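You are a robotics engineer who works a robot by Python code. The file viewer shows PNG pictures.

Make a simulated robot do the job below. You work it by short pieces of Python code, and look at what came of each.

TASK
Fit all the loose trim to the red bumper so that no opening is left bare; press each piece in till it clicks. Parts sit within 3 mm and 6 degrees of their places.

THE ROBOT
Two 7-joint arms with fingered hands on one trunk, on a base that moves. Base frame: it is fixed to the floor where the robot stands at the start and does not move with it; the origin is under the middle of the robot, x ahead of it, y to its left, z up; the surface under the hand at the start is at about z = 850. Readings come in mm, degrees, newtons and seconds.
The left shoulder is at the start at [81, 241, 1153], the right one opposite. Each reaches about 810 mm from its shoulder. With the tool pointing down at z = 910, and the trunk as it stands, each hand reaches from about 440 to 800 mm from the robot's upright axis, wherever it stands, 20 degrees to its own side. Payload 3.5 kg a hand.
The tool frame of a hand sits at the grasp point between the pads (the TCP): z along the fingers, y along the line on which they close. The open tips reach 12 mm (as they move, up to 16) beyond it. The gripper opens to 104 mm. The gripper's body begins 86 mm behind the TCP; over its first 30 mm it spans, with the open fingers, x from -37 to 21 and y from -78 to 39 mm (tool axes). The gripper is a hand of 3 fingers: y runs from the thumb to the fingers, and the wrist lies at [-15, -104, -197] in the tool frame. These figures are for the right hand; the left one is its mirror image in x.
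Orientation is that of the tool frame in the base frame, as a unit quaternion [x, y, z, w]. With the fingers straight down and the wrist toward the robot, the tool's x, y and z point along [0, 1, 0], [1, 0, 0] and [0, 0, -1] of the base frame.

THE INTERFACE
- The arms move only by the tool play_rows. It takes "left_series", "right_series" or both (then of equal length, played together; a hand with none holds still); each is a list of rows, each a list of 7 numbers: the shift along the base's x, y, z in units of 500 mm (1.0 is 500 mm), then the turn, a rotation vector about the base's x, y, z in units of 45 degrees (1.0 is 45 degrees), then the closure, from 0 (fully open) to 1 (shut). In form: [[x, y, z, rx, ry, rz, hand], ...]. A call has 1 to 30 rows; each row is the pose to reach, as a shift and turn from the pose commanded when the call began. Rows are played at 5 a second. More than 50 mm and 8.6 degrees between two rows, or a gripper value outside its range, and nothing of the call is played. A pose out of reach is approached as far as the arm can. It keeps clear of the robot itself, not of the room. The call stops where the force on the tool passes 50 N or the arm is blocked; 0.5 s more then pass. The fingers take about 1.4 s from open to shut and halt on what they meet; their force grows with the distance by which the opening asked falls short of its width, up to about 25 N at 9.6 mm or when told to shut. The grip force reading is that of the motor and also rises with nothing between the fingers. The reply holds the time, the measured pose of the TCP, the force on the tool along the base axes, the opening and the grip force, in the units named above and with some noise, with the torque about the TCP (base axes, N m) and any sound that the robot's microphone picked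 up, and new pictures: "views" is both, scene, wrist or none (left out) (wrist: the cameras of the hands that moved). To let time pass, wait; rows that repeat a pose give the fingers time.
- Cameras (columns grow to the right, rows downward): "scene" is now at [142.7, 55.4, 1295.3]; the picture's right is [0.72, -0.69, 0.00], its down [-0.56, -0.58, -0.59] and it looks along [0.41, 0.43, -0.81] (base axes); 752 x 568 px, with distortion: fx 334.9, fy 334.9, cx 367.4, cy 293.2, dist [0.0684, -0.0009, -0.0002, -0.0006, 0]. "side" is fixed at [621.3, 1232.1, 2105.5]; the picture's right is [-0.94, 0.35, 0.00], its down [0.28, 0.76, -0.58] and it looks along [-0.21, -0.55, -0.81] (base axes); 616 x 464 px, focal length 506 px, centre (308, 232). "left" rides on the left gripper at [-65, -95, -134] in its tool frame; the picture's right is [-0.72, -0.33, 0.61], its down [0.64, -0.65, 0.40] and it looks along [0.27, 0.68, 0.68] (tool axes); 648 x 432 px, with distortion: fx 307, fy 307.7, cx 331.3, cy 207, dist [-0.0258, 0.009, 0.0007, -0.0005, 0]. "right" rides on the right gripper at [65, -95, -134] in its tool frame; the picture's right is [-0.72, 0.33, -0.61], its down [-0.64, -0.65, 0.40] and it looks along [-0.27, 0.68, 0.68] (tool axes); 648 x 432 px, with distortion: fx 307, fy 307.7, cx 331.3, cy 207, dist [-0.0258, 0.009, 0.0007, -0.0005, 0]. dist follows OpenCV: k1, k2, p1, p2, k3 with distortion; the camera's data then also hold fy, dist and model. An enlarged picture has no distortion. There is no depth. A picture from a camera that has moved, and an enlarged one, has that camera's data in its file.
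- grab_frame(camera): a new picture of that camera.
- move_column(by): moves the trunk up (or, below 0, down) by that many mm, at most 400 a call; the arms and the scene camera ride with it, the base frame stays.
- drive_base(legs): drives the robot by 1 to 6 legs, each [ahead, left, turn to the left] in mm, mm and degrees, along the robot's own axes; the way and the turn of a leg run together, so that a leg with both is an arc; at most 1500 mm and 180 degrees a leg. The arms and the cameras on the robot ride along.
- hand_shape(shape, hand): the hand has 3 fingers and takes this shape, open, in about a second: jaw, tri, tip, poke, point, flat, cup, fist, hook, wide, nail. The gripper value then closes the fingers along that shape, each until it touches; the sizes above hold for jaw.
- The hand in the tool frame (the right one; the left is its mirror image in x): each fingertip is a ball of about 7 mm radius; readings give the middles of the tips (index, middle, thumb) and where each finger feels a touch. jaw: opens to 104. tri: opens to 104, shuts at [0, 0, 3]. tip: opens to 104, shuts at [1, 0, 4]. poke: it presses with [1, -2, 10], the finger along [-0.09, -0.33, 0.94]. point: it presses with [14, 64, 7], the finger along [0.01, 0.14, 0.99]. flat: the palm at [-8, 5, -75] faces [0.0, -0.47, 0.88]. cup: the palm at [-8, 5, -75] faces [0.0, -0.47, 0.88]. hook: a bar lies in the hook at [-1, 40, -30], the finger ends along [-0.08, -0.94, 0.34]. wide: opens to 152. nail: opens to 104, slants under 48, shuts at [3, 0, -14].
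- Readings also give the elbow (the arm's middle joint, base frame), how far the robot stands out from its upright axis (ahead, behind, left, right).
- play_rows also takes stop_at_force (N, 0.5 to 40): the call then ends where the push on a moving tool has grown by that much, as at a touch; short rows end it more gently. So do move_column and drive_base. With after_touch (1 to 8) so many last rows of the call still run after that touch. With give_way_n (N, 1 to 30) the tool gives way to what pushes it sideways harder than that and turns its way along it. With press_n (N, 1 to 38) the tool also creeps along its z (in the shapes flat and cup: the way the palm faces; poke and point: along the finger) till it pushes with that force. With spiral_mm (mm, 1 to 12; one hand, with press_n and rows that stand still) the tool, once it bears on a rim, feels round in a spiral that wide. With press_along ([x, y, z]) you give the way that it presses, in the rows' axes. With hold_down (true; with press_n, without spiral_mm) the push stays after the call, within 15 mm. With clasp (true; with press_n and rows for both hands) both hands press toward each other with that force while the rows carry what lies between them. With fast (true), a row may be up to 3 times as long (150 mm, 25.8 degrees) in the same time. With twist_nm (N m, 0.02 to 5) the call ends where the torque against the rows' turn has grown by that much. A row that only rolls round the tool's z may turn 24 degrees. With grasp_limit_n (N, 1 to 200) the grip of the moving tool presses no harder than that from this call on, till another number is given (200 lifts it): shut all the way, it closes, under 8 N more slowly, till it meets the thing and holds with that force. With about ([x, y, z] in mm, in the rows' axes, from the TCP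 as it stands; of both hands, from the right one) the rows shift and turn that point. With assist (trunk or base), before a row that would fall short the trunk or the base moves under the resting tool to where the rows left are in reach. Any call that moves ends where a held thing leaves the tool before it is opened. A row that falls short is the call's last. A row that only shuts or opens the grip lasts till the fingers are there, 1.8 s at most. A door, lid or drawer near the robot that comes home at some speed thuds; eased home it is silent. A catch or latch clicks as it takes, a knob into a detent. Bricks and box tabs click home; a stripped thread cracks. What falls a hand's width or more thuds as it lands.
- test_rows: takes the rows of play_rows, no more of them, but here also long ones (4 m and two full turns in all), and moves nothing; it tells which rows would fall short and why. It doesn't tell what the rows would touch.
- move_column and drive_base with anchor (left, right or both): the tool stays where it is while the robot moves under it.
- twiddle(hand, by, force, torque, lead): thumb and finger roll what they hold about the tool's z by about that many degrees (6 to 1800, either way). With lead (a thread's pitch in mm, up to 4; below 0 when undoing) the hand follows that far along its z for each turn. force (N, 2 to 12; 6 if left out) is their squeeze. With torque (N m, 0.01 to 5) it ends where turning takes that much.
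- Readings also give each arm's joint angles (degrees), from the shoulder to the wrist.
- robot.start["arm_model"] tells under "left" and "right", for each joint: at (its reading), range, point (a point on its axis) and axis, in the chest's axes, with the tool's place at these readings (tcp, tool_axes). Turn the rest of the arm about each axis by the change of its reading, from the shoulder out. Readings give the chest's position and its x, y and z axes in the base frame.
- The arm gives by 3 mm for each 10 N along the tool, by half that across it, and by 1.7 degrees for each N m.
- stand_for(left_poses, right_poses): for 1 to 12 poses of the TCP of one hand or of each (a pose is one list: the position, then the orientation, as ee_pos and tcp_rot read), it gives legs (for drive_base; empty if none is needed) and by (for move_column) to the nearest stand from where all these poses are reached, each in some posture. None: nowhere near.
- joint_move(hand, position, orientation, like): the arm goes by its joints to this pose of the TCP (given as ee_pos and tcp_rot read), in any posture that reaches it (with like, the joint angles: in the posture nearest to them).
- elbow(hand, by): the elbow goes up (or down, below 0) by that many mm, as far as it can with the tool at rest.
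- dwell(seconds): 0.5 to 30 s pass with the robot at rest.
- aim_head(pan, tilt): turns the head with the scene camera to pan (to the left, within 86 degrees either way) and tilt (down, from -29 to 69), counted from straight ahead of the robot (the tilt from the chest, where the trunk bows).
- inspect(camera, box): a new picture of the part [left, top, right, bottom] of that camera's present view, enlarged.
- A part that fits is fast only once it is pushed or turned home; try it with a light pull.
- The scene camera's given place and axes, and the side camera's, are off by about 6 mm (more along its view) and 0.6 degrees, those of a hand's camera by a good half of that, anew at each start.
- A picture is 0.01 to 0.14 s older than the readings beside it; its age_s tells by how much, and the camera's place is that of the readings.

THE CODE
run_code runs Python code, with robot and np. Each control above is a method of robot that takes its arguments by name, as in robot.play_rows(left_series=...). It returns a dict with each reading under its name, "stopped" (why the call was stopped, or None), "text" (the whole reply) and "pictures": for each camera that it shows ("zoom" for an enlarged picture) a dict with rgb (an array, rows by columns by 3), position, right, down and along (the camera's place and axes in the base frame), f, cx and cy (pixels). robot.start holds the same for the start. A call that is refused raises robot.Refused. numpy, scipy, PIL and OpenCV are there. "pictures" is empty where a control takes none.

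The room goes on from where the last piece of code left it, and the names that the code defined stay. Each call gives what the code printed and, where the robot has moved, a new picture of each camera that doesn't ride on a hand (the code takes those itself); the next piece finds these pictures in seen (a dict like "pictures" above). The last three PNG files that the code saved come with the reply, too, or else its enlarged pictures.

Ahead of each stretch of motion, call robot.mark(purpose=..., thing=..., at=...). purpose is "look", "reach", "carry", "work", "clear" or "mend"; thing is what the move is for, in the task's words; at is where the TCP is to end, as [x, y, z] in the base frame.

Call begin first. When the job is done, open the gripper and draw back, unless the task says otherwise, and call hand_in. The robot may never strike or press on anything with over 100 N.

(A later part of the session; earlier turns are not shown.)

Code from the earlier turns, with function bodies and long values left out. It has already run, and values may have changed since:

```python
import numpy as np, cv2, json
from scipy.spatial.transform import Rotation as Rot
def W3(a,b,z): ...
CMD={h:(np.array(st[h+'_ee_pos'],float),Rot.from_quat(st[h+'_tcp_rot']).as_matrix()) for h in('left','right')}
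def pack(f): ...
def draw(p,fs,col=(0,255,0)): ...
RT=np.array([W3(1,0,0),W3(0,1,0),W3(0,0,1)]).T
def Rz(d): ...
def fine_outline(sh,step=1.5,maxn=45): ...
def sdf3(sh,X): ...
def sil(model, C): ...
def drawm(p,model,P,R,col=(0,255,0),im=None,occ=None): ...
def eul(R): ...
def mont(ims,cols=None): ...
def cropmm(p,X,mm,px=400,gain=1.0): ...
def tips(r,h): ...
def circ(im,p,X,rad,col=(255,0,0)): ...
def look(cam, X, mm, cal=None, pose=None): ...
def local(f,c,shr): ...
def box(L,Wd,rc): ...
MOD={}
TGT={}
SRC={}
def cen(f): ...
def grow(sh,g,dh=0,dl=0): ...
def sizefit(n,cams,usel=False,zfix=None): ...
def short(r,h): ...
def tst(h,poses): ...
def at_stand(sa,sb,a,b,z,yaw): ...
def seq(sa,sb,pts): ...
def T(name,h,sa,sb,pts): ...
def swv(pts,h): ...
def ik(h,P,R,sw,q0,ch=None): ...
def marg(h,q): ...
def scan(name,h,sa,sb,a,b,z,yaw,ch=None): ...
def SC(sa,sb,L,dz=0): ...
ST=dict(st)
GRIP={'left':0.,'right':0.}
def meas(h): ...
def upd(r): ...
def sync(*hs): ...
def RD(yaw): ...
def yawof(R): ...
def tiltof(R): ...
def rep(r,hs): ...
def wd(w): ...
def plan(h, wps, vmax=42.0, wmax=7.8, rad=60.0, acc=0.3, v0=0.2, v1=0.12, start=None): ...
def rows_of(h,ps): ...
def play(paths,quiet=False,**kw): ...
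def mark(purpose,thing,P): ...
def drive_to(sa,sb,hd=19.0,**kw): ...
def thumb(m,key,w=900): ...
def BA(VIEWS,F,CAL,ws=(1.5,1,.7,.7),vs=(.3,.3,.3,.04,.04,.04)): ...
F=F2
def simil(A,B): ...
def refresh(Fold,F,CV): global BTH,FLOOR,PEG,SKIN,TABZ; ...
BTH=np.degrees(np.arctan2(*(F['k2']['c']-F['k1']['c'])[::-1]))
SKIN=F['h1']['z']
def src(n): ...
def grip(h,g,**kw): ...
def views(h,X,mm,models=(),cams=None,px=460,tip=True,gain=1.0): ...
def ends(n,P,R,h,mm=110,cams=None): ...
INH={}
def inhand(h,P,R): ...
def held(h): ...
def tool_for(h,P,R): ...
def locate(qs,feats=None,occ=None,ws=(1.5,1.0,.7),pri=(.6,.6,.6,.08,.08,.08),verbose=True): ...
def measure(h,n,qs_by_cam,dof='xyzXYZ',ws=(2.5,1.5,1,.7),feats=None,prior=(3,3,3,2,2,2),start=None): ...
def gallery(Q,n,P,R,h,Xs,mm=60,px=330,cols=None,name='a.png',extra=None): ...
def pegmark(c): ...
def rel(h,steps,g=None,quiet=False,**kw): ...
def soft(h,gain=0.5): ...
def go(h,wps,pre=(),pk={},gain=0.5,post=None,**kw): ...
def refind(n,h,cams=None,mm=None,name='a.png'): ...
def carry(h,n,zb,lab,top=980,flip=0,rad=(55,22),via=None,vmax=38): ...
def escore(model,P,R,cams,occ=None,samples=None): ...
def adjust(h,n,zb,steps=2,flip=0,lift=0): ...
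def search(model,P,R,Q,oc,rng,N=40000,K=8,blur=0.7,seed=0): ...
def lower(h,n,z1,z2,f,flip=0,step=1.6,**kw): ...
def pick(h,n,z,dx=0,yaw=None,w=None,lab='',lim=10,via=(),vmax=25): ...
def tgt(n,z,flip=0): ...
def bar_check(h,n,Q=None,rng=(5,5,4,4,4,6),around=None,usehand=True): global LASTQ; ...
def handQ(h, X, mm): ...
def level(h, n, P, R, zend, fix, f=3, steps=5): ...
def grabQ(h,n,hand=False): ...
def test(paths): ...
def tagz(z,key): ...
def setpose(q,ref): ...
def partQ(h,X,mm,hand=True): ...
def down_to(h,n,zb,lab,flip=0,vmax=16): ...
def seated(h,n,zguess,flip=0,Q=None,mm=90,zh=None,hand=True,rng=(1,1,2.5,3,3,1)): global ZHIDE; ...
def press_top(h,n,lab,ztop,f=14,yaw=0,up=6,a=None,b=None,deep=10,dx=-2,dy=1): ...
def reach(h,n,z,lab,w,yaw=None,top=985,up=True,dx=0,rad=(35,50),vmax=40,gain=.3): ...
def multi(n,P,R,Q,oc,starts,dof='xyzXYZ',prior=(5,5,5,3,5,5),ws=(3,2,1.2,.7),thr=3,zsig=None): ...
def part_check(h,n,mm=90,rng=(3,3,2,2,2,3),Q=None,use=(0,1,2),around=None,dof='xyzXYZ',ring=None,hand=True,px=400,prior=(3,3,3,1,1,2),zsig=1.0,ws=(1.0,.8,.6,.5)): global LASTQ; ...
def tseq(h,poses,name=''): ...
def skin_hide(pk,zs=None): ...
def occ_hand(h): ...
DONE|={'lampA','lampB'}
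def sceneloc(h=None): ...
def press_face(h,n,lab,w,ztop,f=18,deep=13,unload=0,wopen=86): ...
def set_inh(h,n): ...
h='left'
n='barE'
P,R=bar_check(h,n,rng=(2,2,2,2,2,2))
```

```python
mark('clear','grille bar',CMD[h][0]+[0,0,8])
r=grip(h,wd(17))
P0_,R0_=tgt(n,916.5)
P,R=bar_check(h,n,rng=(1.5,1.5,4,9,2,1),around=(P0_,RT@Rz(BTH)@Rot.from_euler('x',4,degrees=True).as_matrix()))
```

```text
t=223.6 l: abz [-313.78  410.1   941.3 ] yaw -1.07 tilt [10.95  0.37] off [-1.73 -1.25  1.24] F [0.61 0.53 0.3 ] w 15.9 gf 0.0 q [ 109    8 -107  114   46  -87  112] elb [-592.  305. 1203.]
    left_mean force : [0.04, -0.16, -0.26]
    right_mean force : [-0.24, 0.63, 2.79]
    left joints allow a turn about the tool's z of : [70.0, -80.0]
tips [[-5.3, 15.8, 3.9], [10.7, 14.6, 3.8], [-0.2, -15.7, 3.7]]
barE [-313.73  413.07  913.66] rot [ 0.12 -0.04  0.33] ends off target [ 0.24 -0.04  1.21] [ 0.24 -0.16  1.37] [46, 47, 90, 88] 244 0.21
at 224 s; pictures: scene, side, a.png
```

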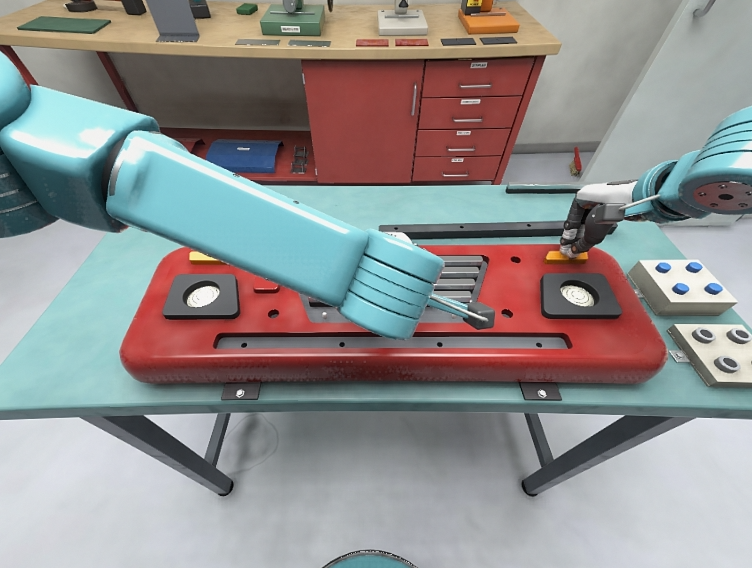

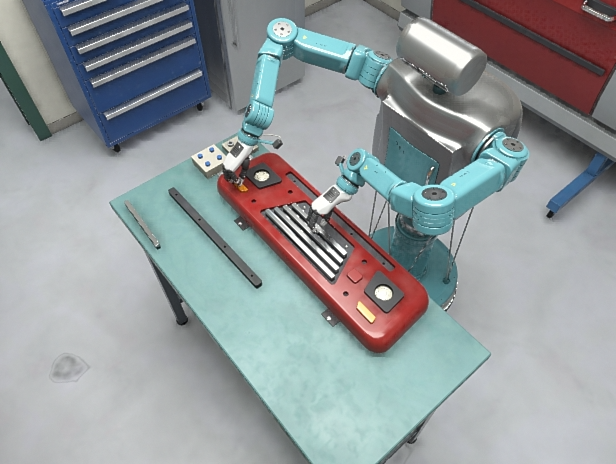

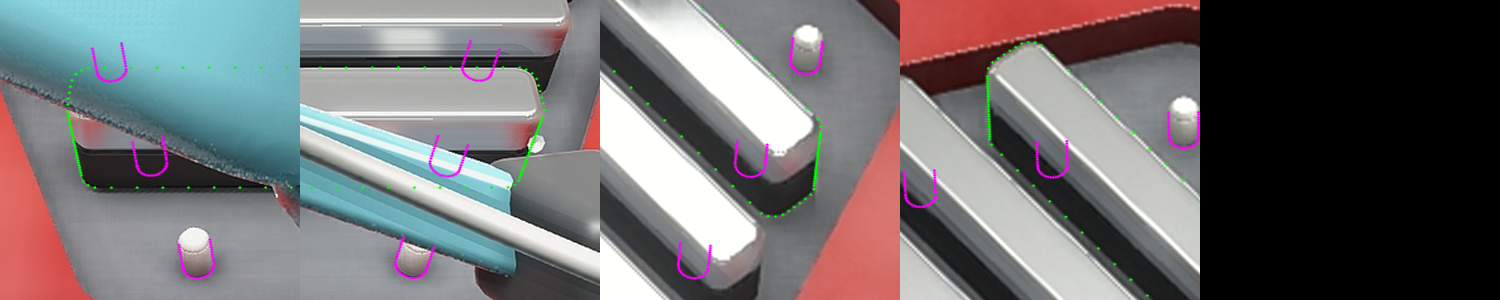

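```python
ROLL=PITCH=0
r=press_top(h,'barE','grille bar',935.7)
P,R=bar_check(h,n,rng=(1,1,2,2,1,1),around=tgt(n,912.8))
```

```text
STOPPED: stopped in row 8 (left hand): the force on the tool changed by as much as was asked; the commanded pose now lies on the row's line, as far along as the tool got
t=227.3 l: abz [-311.57  413.15  943.9 ] yaw -0.29 tilt [ 0.17 -0.44] off [0. 0. 0.] F [-0.44 -0.06  0.5 ] w 0.2 gf 10.6 q [ 108   10 -103  107   58  -83  103] elb [-601.  308. 1200.]
    left joints allow a turn about the tool's z of : [180.0, -110.0]
    heard : snap
    stopped in row 8 (left hand) : the force on the tool changed by as much as was asked; the commanded pose now lies on the row's line, as far along as the tool got
barE [-313.81  412.9   912.42] rot [-0.67  0.04  0.31] ends off target [ 0.17 -0.18  0.13] [ 0.17 -0.35 -0.02] [78, 78, 88, 82] 316 0.19
at 228 s; pictures: scene, side, a.png
```

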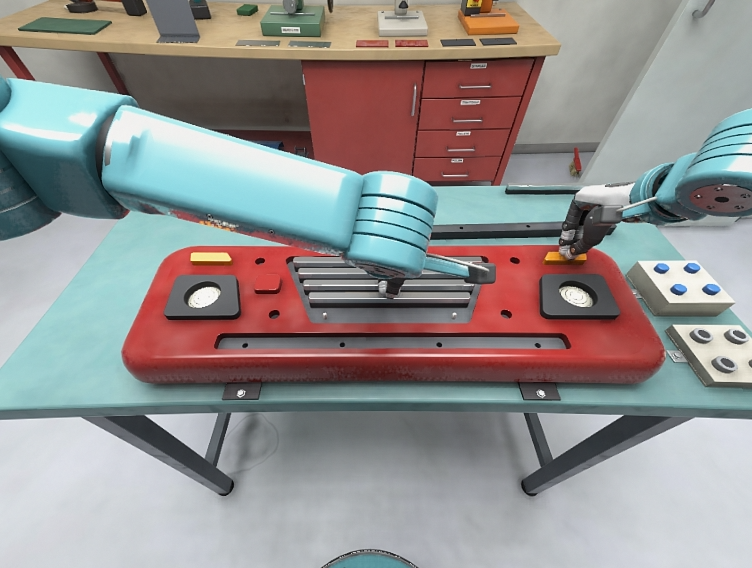

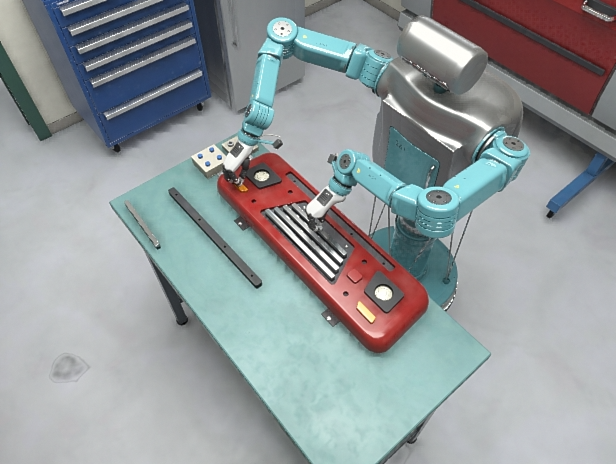

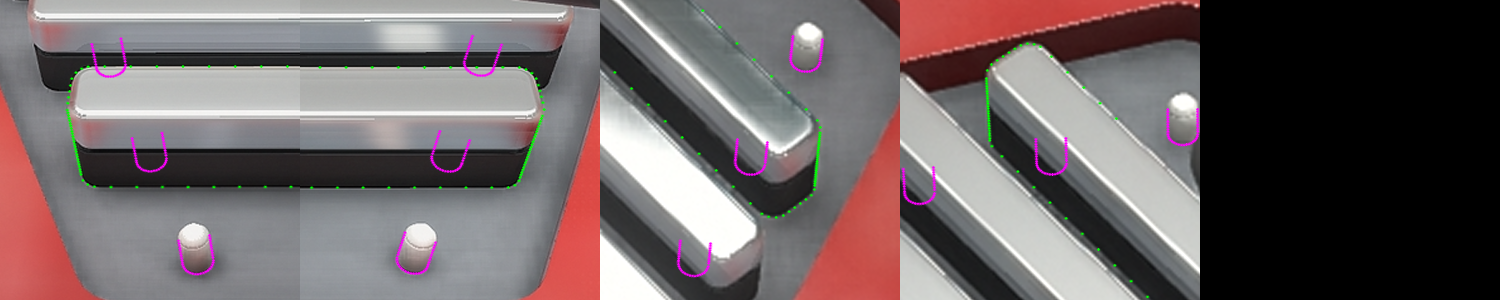

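```python
DONE.add('barE'); DONE.add('mk1')
h='left'
for P_ in [(-700,330,1010),(-720,360,1010),(-750,380,1010)]:
    tseq('left',[(W3(-312,413,985),RD(0)),(W3(*P_),RD(15))],str(P_))
P2,R2=refind('strip','right',cams=('scene','side'))
print(SRC['strip'][0]-P2, TGT['strip'], F['stripP'])
```

```text
(-700, 330, 1010) ok
(-720, 360, 1010) ok
(-750, 380, 1010) ok
refind strip [-89.25 644.41 852.5 ] 1.62 {'n': [20, 12, 150, 154], 'inl': 331, 'err': 0.1, 'moved': array([-0.44, -0.52,  0.  ,  0.  ,  0.  , -0.03])}
[ 0.64 -0.25  0.  ] [-313.3   342.05  912.37] {'V': array([[-548.67,  328.08],
       [ -77.78,  331.  ],
       [ -78.06,  356.05],
       [-548.69,  353.07]]), 'rc': np.float64(6.6542659976499365), 'z': np.float64(924.2457523481505), 'err': 0.09855905216808067, 'n': [106, 94, 17]}
at 228 s; pictures: scene, side, a.png
```

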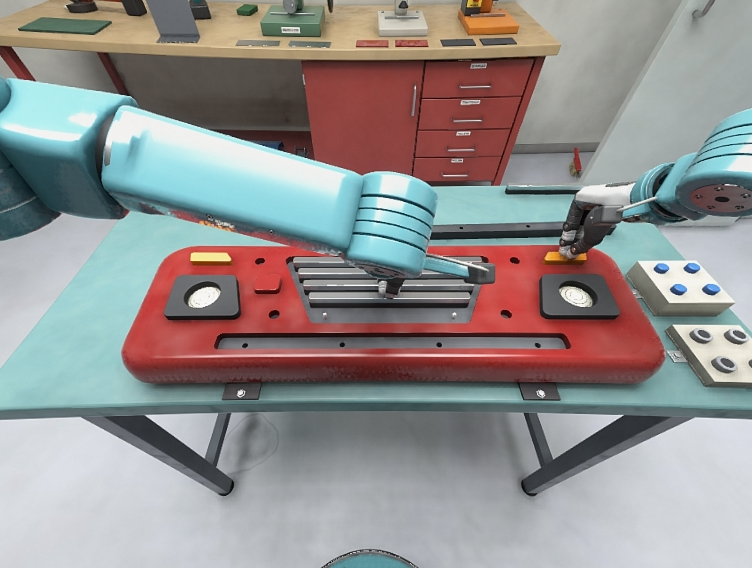

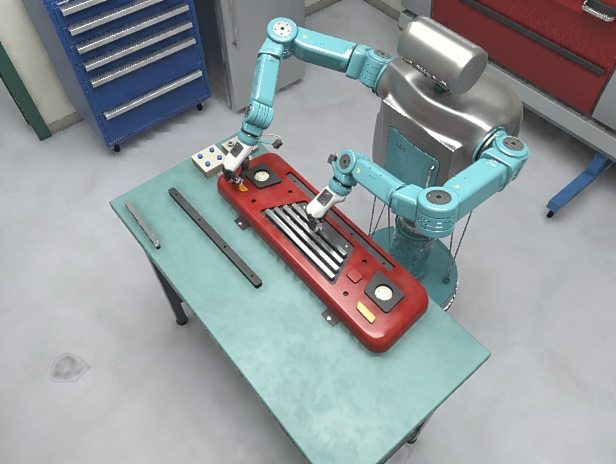

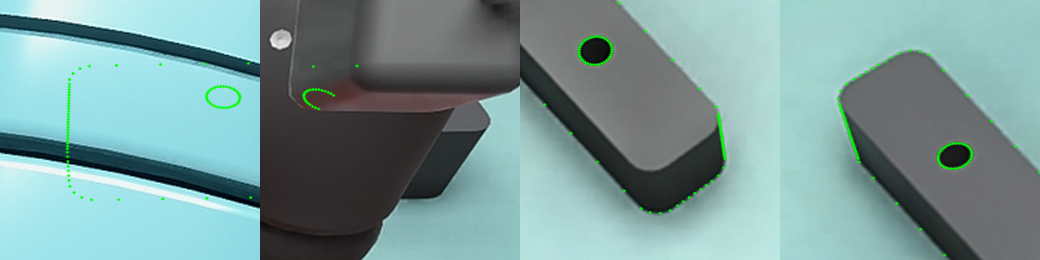

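```python
SRC['strip']=(P2,R2)
h='left'; Pk=W3(-750,370,1015); mark('clear','grille bar',Pk); P0=CMD[h][0]
r=go(h,[(np.r_[P0[:2],1000],None,None),(Pk,RD(15),wd(70))],pk=dict(rad=40,vmax=45),gain=0.3)
h='right'; n='strip'
r=reach(h,n,897,'black strip',52,top=985,dx=-2)
P2,R2=refind('strip','right',cams=('scene','side'))
```

```text
t=231.7 l: abz [-751.46  368.53 1013.6 ] yaw 15.05 tilt [-0.24  0.09] off [-1.46 -1.47 -1.4 ] F [0.86 0.34 0.4 ] w 70.3 gf 0.0 q [115  91 -96 128  66 -76  54] elb [-880.   26. 1170.]
    left joints allow a turn about the tool's z of : [210.0, -130.0]
t=234.1 r: abz [-90.34 645.27 896.4 ] yaw 1.52 tilt [0.02 0.16] off [ 0.91  0.91 -0.6 ] F [-0.35 -0.09 -0.1 ] w 50.9 gf 0.1 q [ 102   28 -114   56   84  -40   37] elb [  15.  288. 1168.]
    right joints allow a turn about the tool's z of : [60.0, -30.0]
refind strip [-89.15 644.53 852.5 ] 1.6 {'n': [105, 106, 150, 99], 'inl': 426, 'err': 0.23, 'moved': array([ 0.1 ,  0.11,  0.  ,  0.  ,  0.  , -0.02])}
at 234 s; pictures: scene, side, a.png
```

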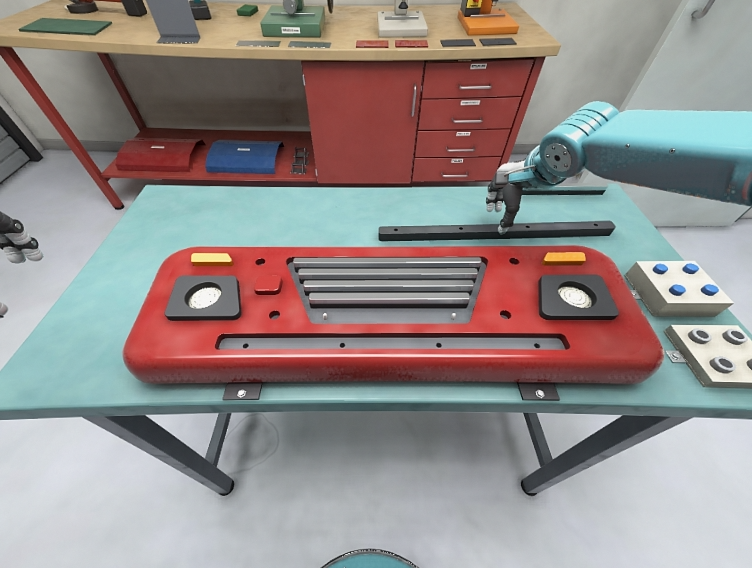

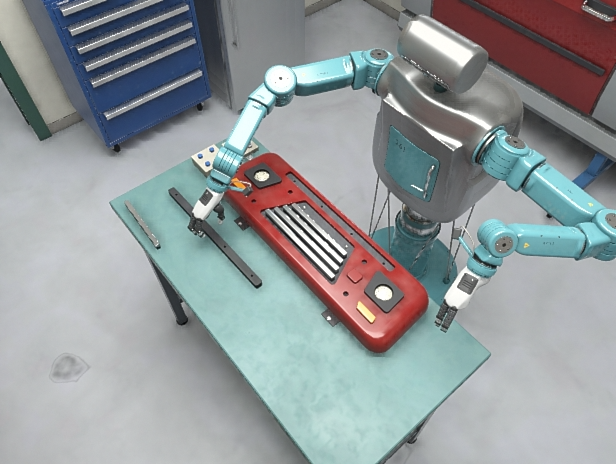

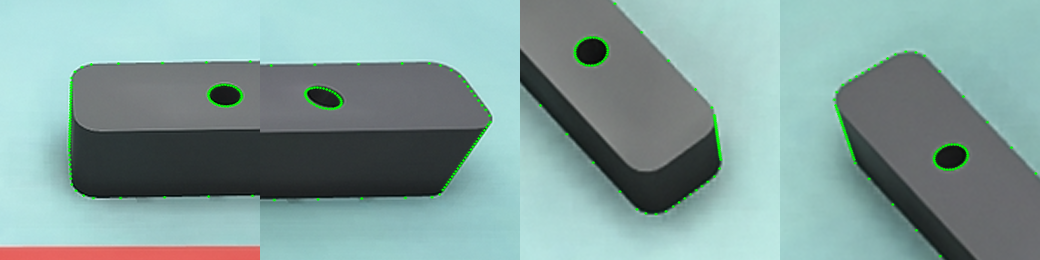

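```python
SRC['strip']=(P2,R2)
ok=pick(h,n,871.3,dx=-1.2,w=38,lab='black strip',lim=14)
print(ok); set_inh(h,n); print(INH[h][0])
P2,R2=refind('strip','right',cams=('scene','side'))
```

```text
t=236.4 r: abz [-90.26 643.65 871.  ] yaw 1.52 tilt [0.02 0.16] off [ 0.09 -0.84 -0.3 ] F [-0.28  0.73 -0.3 ] w 21.1 gf 13.7 q [  99   27 -114   55   82  -38   38] elb [  16.  287. 1156.]
    left_mean force : [0.32, -0.02, 0.09]
    right_mean force : [0.1, 0.03, -0.02]
    right_touch : [[6.3, 12.4, 4.0], [-11.0, 11.7, 4.6], [-0.3, -12.6, 3.2]]
    right joints allow a turn about the tool's z of : [60.0, -30.0]
tips [[6.1, 17.5, 3.7], [-11.2, 16.7, 3.7], [-0.5, -18.7, 3.5]]
True
[-1.2 -0.8 18.8]
refind strip [-89.13 642.99 852.5 ] 1.38 {'n': [104, 106, 150, 98], 'inl': 436, 'err': 0.25, 'moved': array([ 0.02, -1.54,  0.  ,  0.  ,  0.  , -0.22])}
at 236 s; pictures: scene, side, a.png
```

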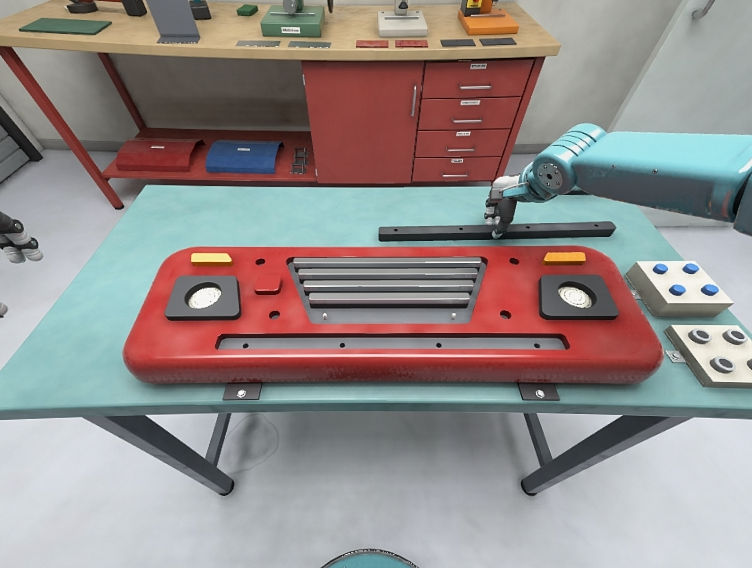

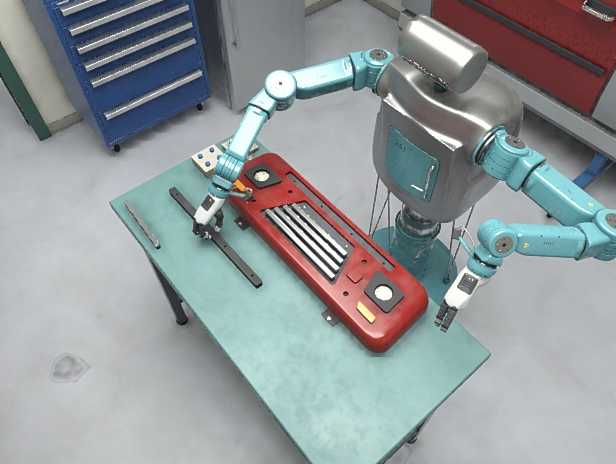

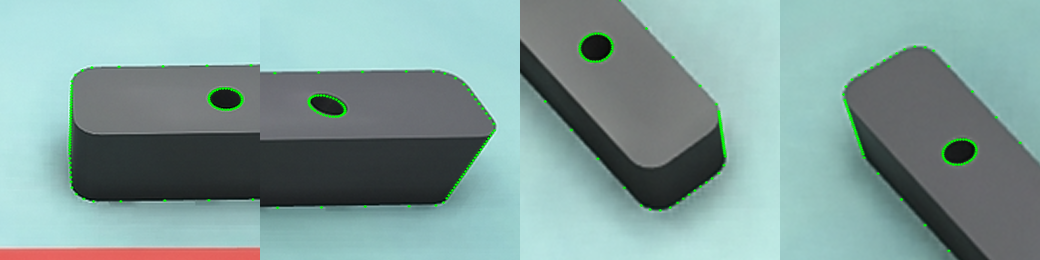

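```python
SRC['strip']=(P2,R2); Pt,Rt=CMD[h]; INH[h]=inhand(h,P2,R2); print(INH[h][0])
ROLL=0;PITCH=0
P0,R0=CMD[h]; Ph,Rh=tool_for(h,*tgt(n,948)); mark('carry','black strip',Ph)
r=go(h,[(np.r_[P0[:2],1005],R0),(np.r_[Ph[:2],1003],Rh),(Ph,Rh)],pk=dict(rad=[55,30],vmax=28,acc=.2,v0=.12,v1=.08),gain=0.3)
print(ST[h+'_fingertips'])
P,R=bar_check(h,n,rng=(4,4,3,4,3,3))
```

```text
[-1.16 -0.71 18.5 ]
t=241.5 r: abz [-315.37  341.9   966.4 ] yaw 0.95 tilt [-0.07  0.09] off [-0.95 -0.84 -0.1 ] F [-0.26 -0.44 -2.5 ] w 21.3 gf 13.8 q [ 124   15 -112  128   65  -78  118] elb [ -45.  281. 1282.]
    right_touch : [[5.9, 11.9, 3.1], [-10.7, 12.0, 3.8], [0.1, -11.9, 2.5]]
    right joints allow a turn about the tool's z of : [110.0, -60.0]
[[5.2, 18.0, 2.9], [-11.2, 16.7, 3.7], [-0.5, -16.6, 2.4]]
strip [-313.16  341.93  947.55] rot [-0.5   0.33 -0.04] ends off target [ 0.14  1.42 36.47] [ 0.14 -1.67 33.89] [93, 95, 145, 106] 436 0.19
at 242 s; pictures: scene, side, a.png
```

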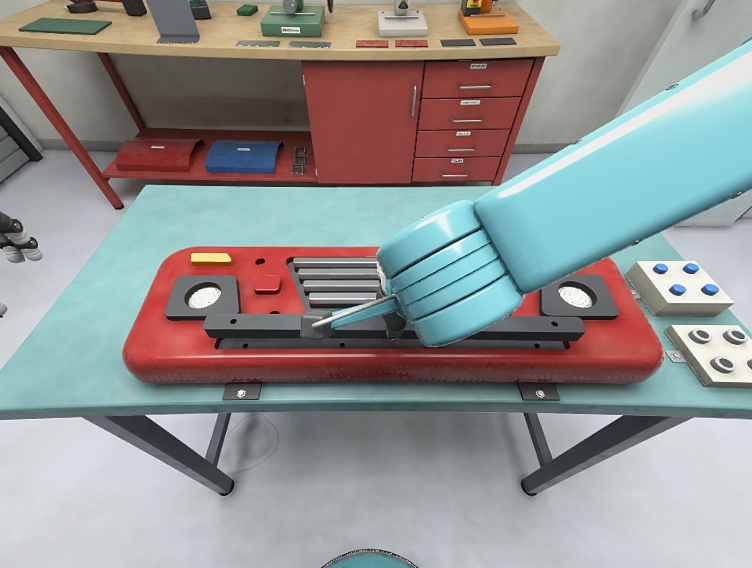

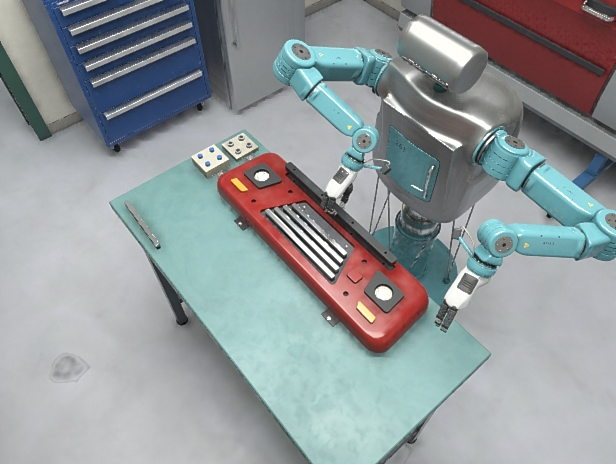

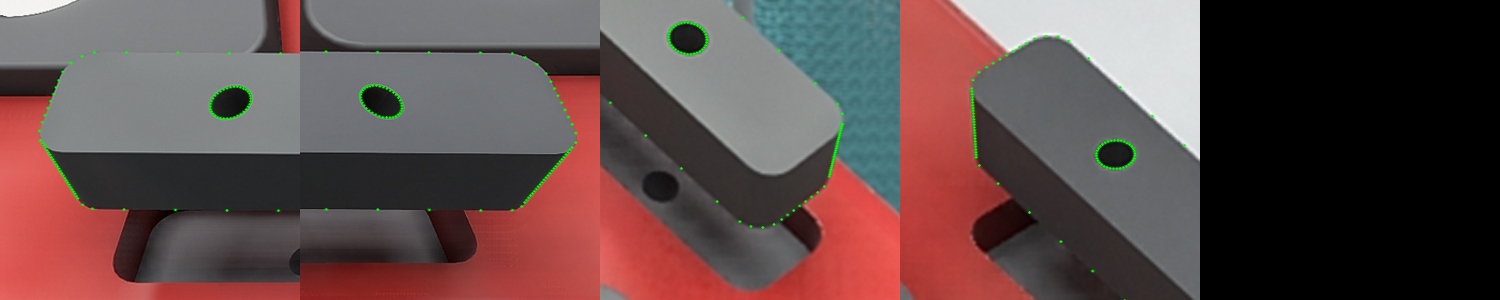

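```python
PITCH=-1.2
sync(h); P1,R1=tool_for(h,*tgt(n,931.7)); P1=P1+RT@[0.8,0,0]; mark('carry','black strip',P1)
r=go(h,[(P1+[0,0,5],R1),(P1,R1)],pk=dict(vmax=7,wmax=.6,v0=.4,v1=.2,rad=4),gain=0)
P,R=bar_check(h,n,rng=(3,3,3,3,1.5,1.5))
```

```text
t=243.1 r: abz [-313.65  343.21  951.3 ] yaw 0.79 tilt [ 0.37 -1.29] off [1.57 1.37 0.81] F [-0.13 -0.06 -0.9 ] w 20.9 gf 14.6 q [ 122   13 -114  128   62  -78  120] elb [ -57.  287. 1275.]
    right_touch : [[5.8, 10.8, 3.4], [-10.9, 12.0, 3.9], [-0.3, -12.2, 2.8]]
    right joints allow a turn about the tool's z of : [80.0, -60.0]
strip [-312.03  342.61  931.63] rot [-0.06 -1.2  -0.15] ends off target [ 1.31  2.51 14.65] [ 1.23 -1.39 23.88] [96, 94, 143, 105] 433 0.16
at 243 s; pictures: scene, side, a.png
```

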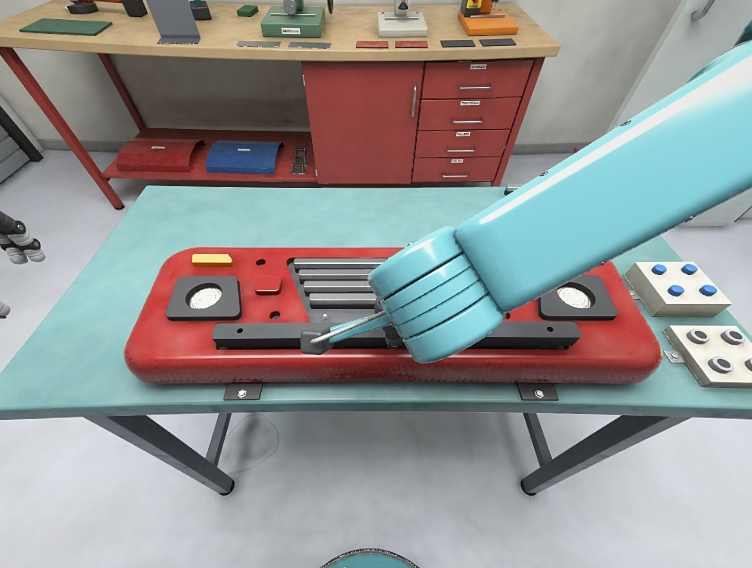

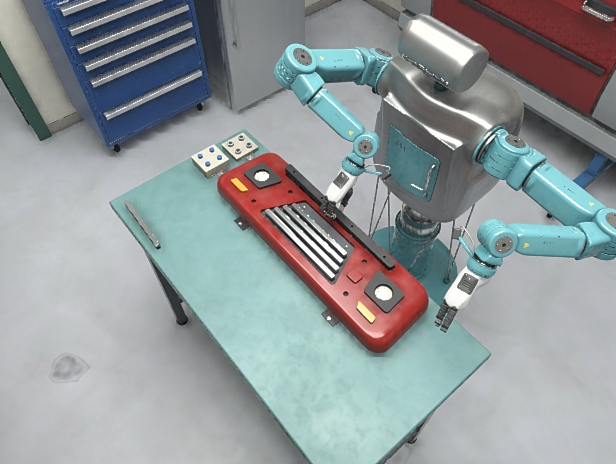

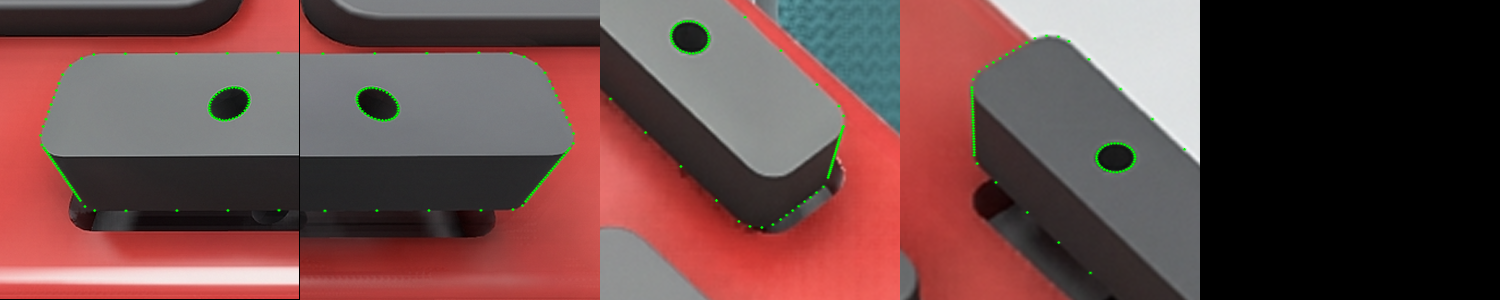

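```python
def nudge(h,d,rot=(0,0,0),about=None,steps=2,more=(),**kw):
    P0,R0=CMD[h]; Pm=meas(h)[0]; ab=Pm if about is None else about; ps=[]
    for t in np.arange(1,steps+1)/steps:
        Q_=Rot.from_rotvec(RT@np.radians(rot)*t).as_matrix(); ps.append((P0+RT@np.array(d,float)*t+Q_@(Pm-ab)-(Pm-ab),Q_@R0,GRIP[h]))
    P1,R1,g=ps[-1]; ps+=[(P1+RT@np.array(m,float),R1,g) for m in more]
    return play({h:ps},**kw)
r=nudge(h,(-0.4,-0.56,-1.0),(0,0,0.5),about=P,steps=3)
P,R=bar_check(h,n,rng=(2,2,2,2,1,1))
```

```text
t=244.2 r: abz [-314.33  341.54  950.  ] yaw 1.37 tilt [ 0.31 -1.2 ] off [1.29 0.28 0.51] F [-0.44 -0.06 -1.3 ] w 20.1 gf 13.7 q [ 122   13 -114  128   62  -78  119] elb [ -57.  287. 1276.]
    right_touch : [[6.0, 12.0, 3.8], [-11.4, 12.4, 4.4], [-1.0, -12.6, 3.4]]
    right joints allow a turn about the tool's z of : [80.0, -60.0]
strip [-311.51  341.39  930.57] rot [-0.23 -1.48  2.3 ] ends off target [ 2.04 -8.14 12.49] [ 1.55  6.82 23.92] [96, 92, 145, 107] 434 0.18
at 244 s; pictures: scene, side, a.png
```

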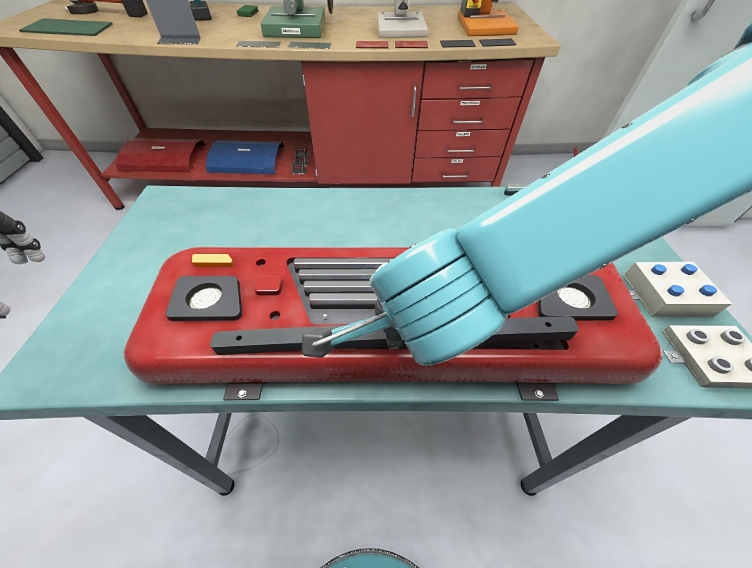

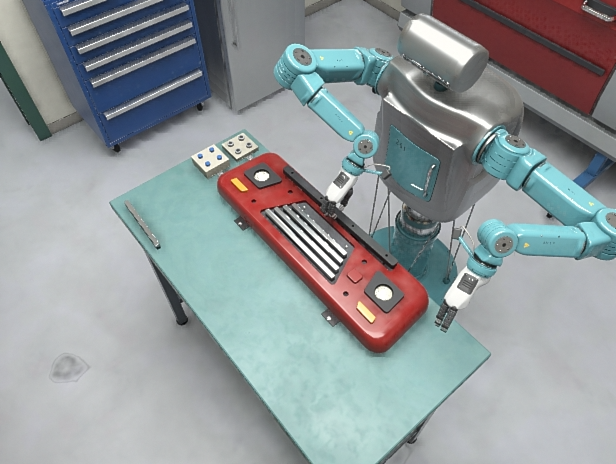

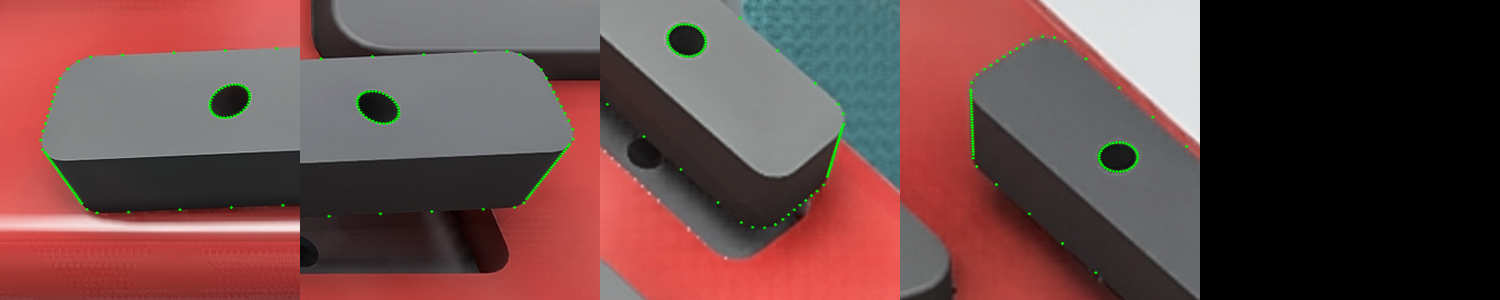

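```python
print(ST[h+'_fingertips'])
P,R=bar_check(h,n,rng=(2,2,2,2,1,2))
r=upd(robot.dwell(seconds=0.6)); rep(r,[h]); print(ST[h+'_fingertips'])
P,R=bar_check(h,n,rng=(2,2,2,2,1,2))
```

```text
[[6.6, 16.4, 4.4], [-11.2, 16.7, 3.7], [-0.9, -17.1, 2.4]]
strip [-311.47  341.42  930.53] rot [-0.21 -1.47  2.31] ends off target [ 2.08 -8.13 12.49] [ 1.58  6.87 23.84] [96, 91, 145, 107] 440 0.21
t=244.8 r: abz [-314.46  341.48  950.  ] yaw 1.37 tilt [ 0.31 -1.2 ] off [1.16 0.22 0.51] F [-0.47  0.16 -1.6 ] w 20.1 gf 14.3 q [ 122   13 -114  128   62  -78  119] elb [ -57.  287. 1276.]
    left_mean force : [0.01, -0.11, 0.14]
    right_mean force : [0.18, -0.03, -1.26]
    right_touch : [[6.6, 12.2, 4.0], [-10.6, 11.6, 4.3], [0.1, -11.9, 2.9]]
[[6.6, 16.4, 4.4], [-11.2, 16.7, 3.7], [-0.2, -17.1, 2.7]]
strip [-311.78  341.37  930.54] rot [-0.12 -1.47  1.7 ] ends off target [ 1.69 -5.86 12.5 ] [ 1.36  4.5  23.84] [96, 92, 146, 107] 442 0.21
at 245 s; pictures: scene, side, a.png
```

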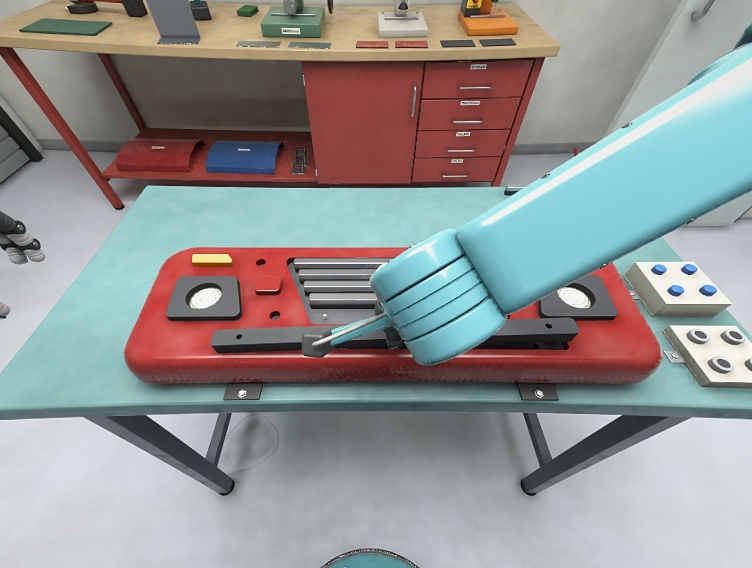

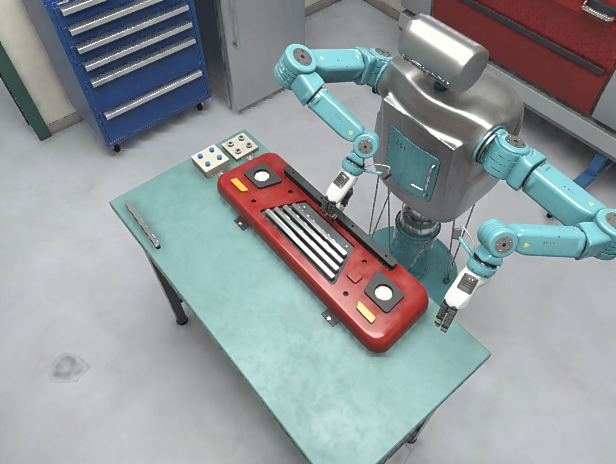

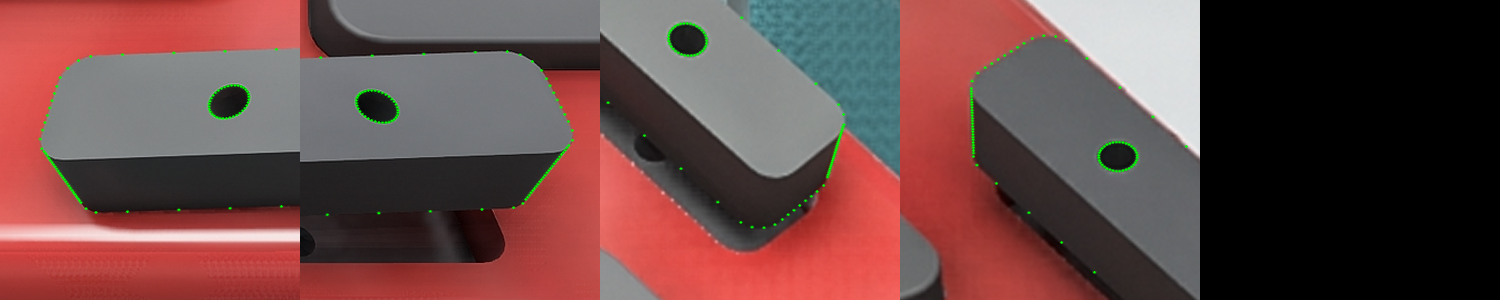

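```python
def path_rel(h,segs,about):
    # segs: (d abz, rot abz deg, rows) cumulative targets about a point
    P0,R0=CMD[h]; Pm=meas(h)[0]; ps=[]; d0=np.zeros(3); r0=np.zeros(3)
    for d,ro,k in segs:
        d=np.array(d,float); ro=np.array(ro,float)
        for t in np.arange(1,k+1)/k:
            rr=r0+(ro-r0)*t; Q_=RT@Rot.from_euler('xyz',rr,degrees=True).as_matrix()@RT.T
            ps.append((P0+RT@(d0+(d-d0)*t)+Q_@(Pm-about)-(Pm-about),Q_@R0,GRIP[h]))
        d0,r0=d,ro
    return ps
ps=path_rel(h,[((0.6,0,-1.0),(-7,0,-.3),4),((0.6,1.0,-1.8),(-7,0,-1.7),4)],P)
print(test({h:ps}))
r=play({h:ps},grasp_limit_n=10,stop_at_force=5); print(ST[h+'_fingertips'])
ZHIDE=SKIN+.6
P,R=bar_check(h,n,rng=(2,2,2,3,1,2.5))
```

```text
True
t=246.7 r: abz [-313.46  346.22  947.8 ] yaw -0.24 tilt [-6.61 -1.18] off [1.48 1.5  0.27] F [ 0.5  -0.38 -0.9 ] w 19.6 gf 10.4 q [ 121   14 -113  122   70  -75  112] elb [ -49.  287. 1268.]
    right_touch : [[6.3, 11.5, 3.5], [-11.3, 12.0, 4.1], [0.0, -12.7, 3.2]]
    right joints allow a turn about the tool's z of : [120.0, -240.0]
[[6.0, 16.4, 3.9], [-12.0, 17.6, 3.8], [1.2, -17.2, 3.3]]
strip [-312.45  343.3   928.53] rot [-5.79 -0.75 -1.68] ends off target [ 0.96  9.1  13.27] [ 0.74 -6.6  19.05] [95, 96, 141, 94] 428 0.16
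at 247 s; pictures: scene, side, a.png
```

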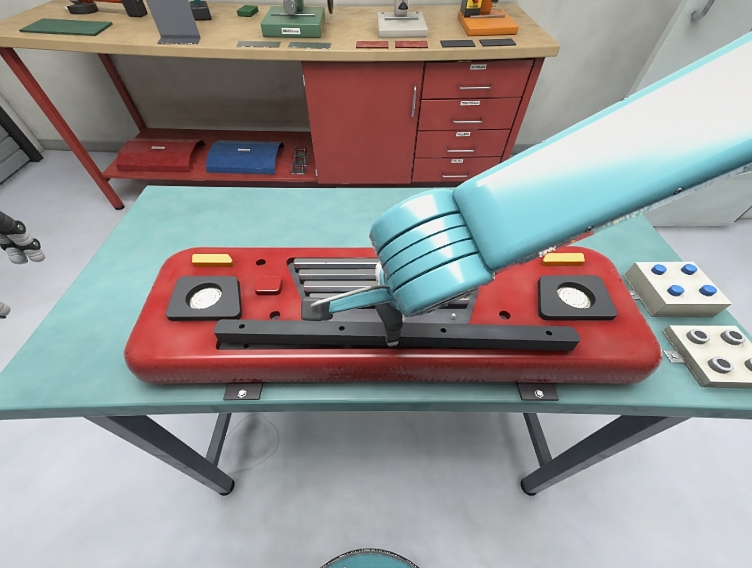

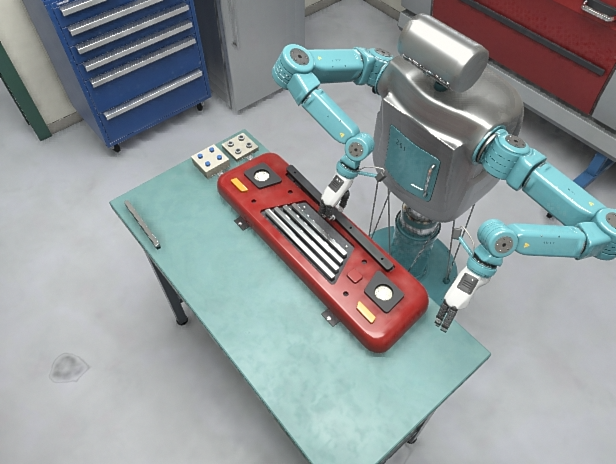

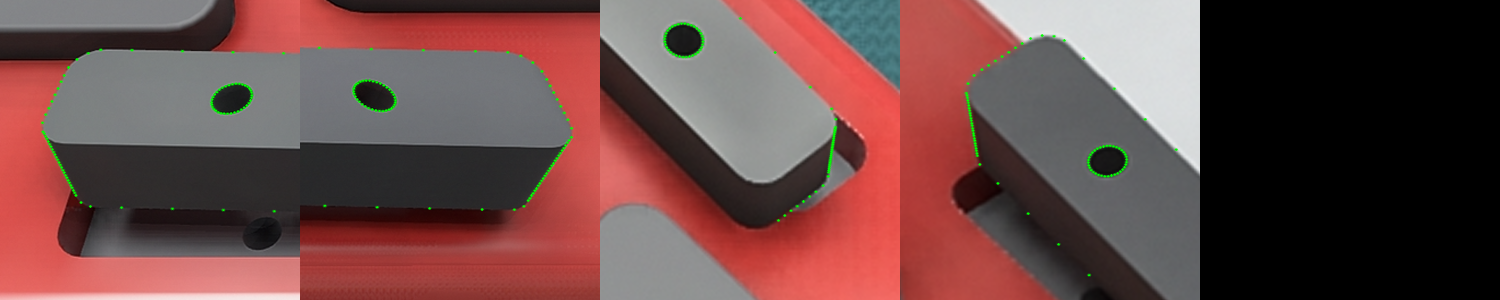

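```python
ps=path_rel(h,[((-2.4,0,0.3),(-3,2.8,0),6)],P)
r=play({h:ps},stop_at_force=5); print(ST[h+'_fingertips'])
P,R=bar_check(h,n,rng=(2,2,2,3,1.5,2.5))
```

```text
t=248.1 r: abz [-315.04  346.55  947.4 ] yaw 0.07 tilt [-9.47  1.41] off [ 1.37  0.83 -0.28] F [ 0.2   0.57 -1.8 ] w 19.1 gf 10.4 q [ 120   17 -112  122   71  -72  109] elb [ -34.  284. 1263.]
    right_touch : [[5.2, 12.0, 3.9], [-10.9, 11.6, 3.8], [0.9, -11.7, 3.5]]
    right joints allow a turn about the tool's z of : [120.0, -240.0]
[[6.0, 16.4, 3.9], [-12.0, 17.6, 3.8], [0.1, -17.5, 2.7]]
strip [-313.82  342.98  928.54] rot [-8.24  0.72 -1.34] ends off target [-0.45  7.5  18.94] [-0.6  -5.64 13.42] [96, 96, 150, 92] 435 0.15
at 248 s; pictures: scene, side, a.png
```

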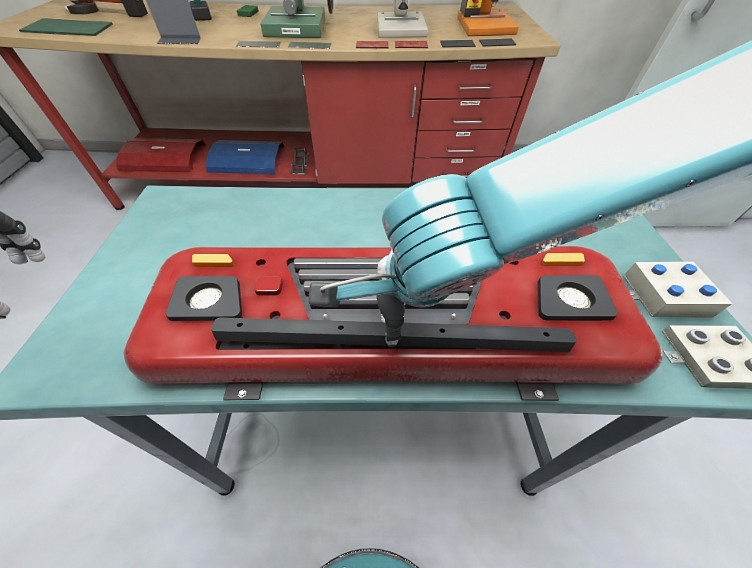

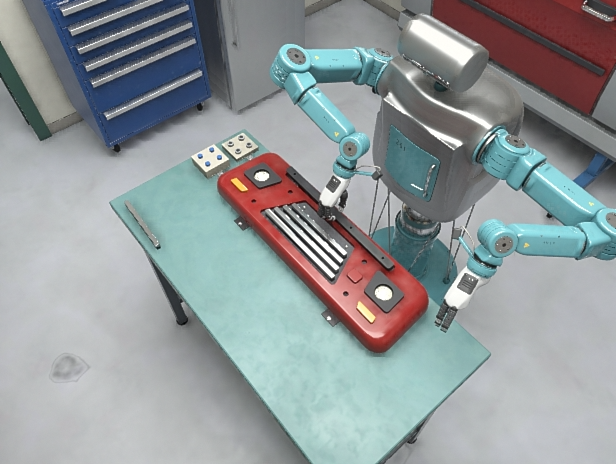

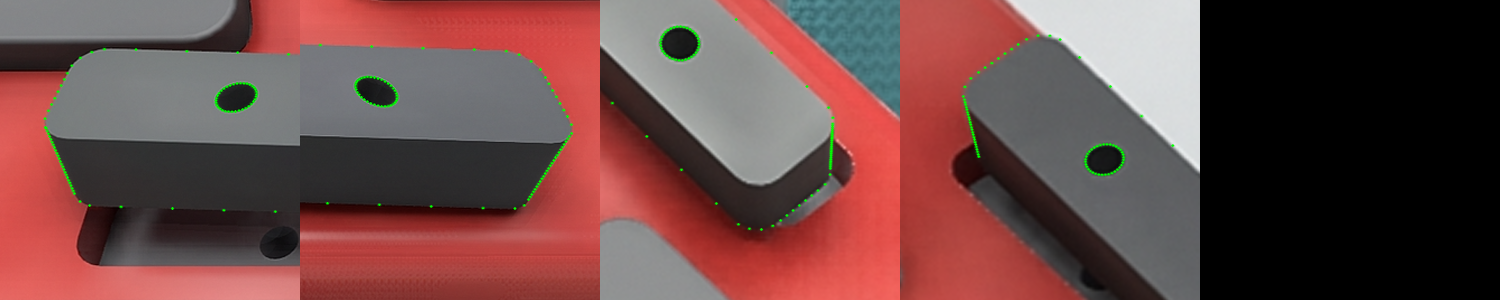

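```python
ps=path_rel(h,[((-0.9,0,-1.5),(0,0.9,0),3)],P)
r=play({h:ps},stop_at_force=5); print(ST[h+'_fingertips'])
P,R=bar_check(h,n,rng=(2,2,2,3,1.5,2.5))
```

```text
t=249.0 r: abz [-314.81  346.89  946.  ] yaw 0.16 tilt [-9.54  2.49] off [ 2.2   1.17 -0.19] F [-0.18  1.01 -0.9 ] w 19.1 gf 9.8 q [ 120   18 -112  122   70  -72  110] elb [ -32.  285. 1263.]
    right_touch : [[5.6, 12.1, 4.2], [-11.5, 12.0, 3.5], [-0.1, -11.7, 3.0]]
    right joints allow a turn about the tool's z of : [120.0, -240.0]
[[6.0, 16.4, 3.9], [-12.0, 17.6, 3.8], [0.1, -17.5, 2.7]]
strip [-314.26  343.1   927.67] rot [-8.37  0.9  -1.28] ends off target [-0.89  7.37 18.78] [-1.04 -5.27 11.83] [96, 96, 150, 85] 425 0.19
at 249 s; pictures: scene, side, a.png
```

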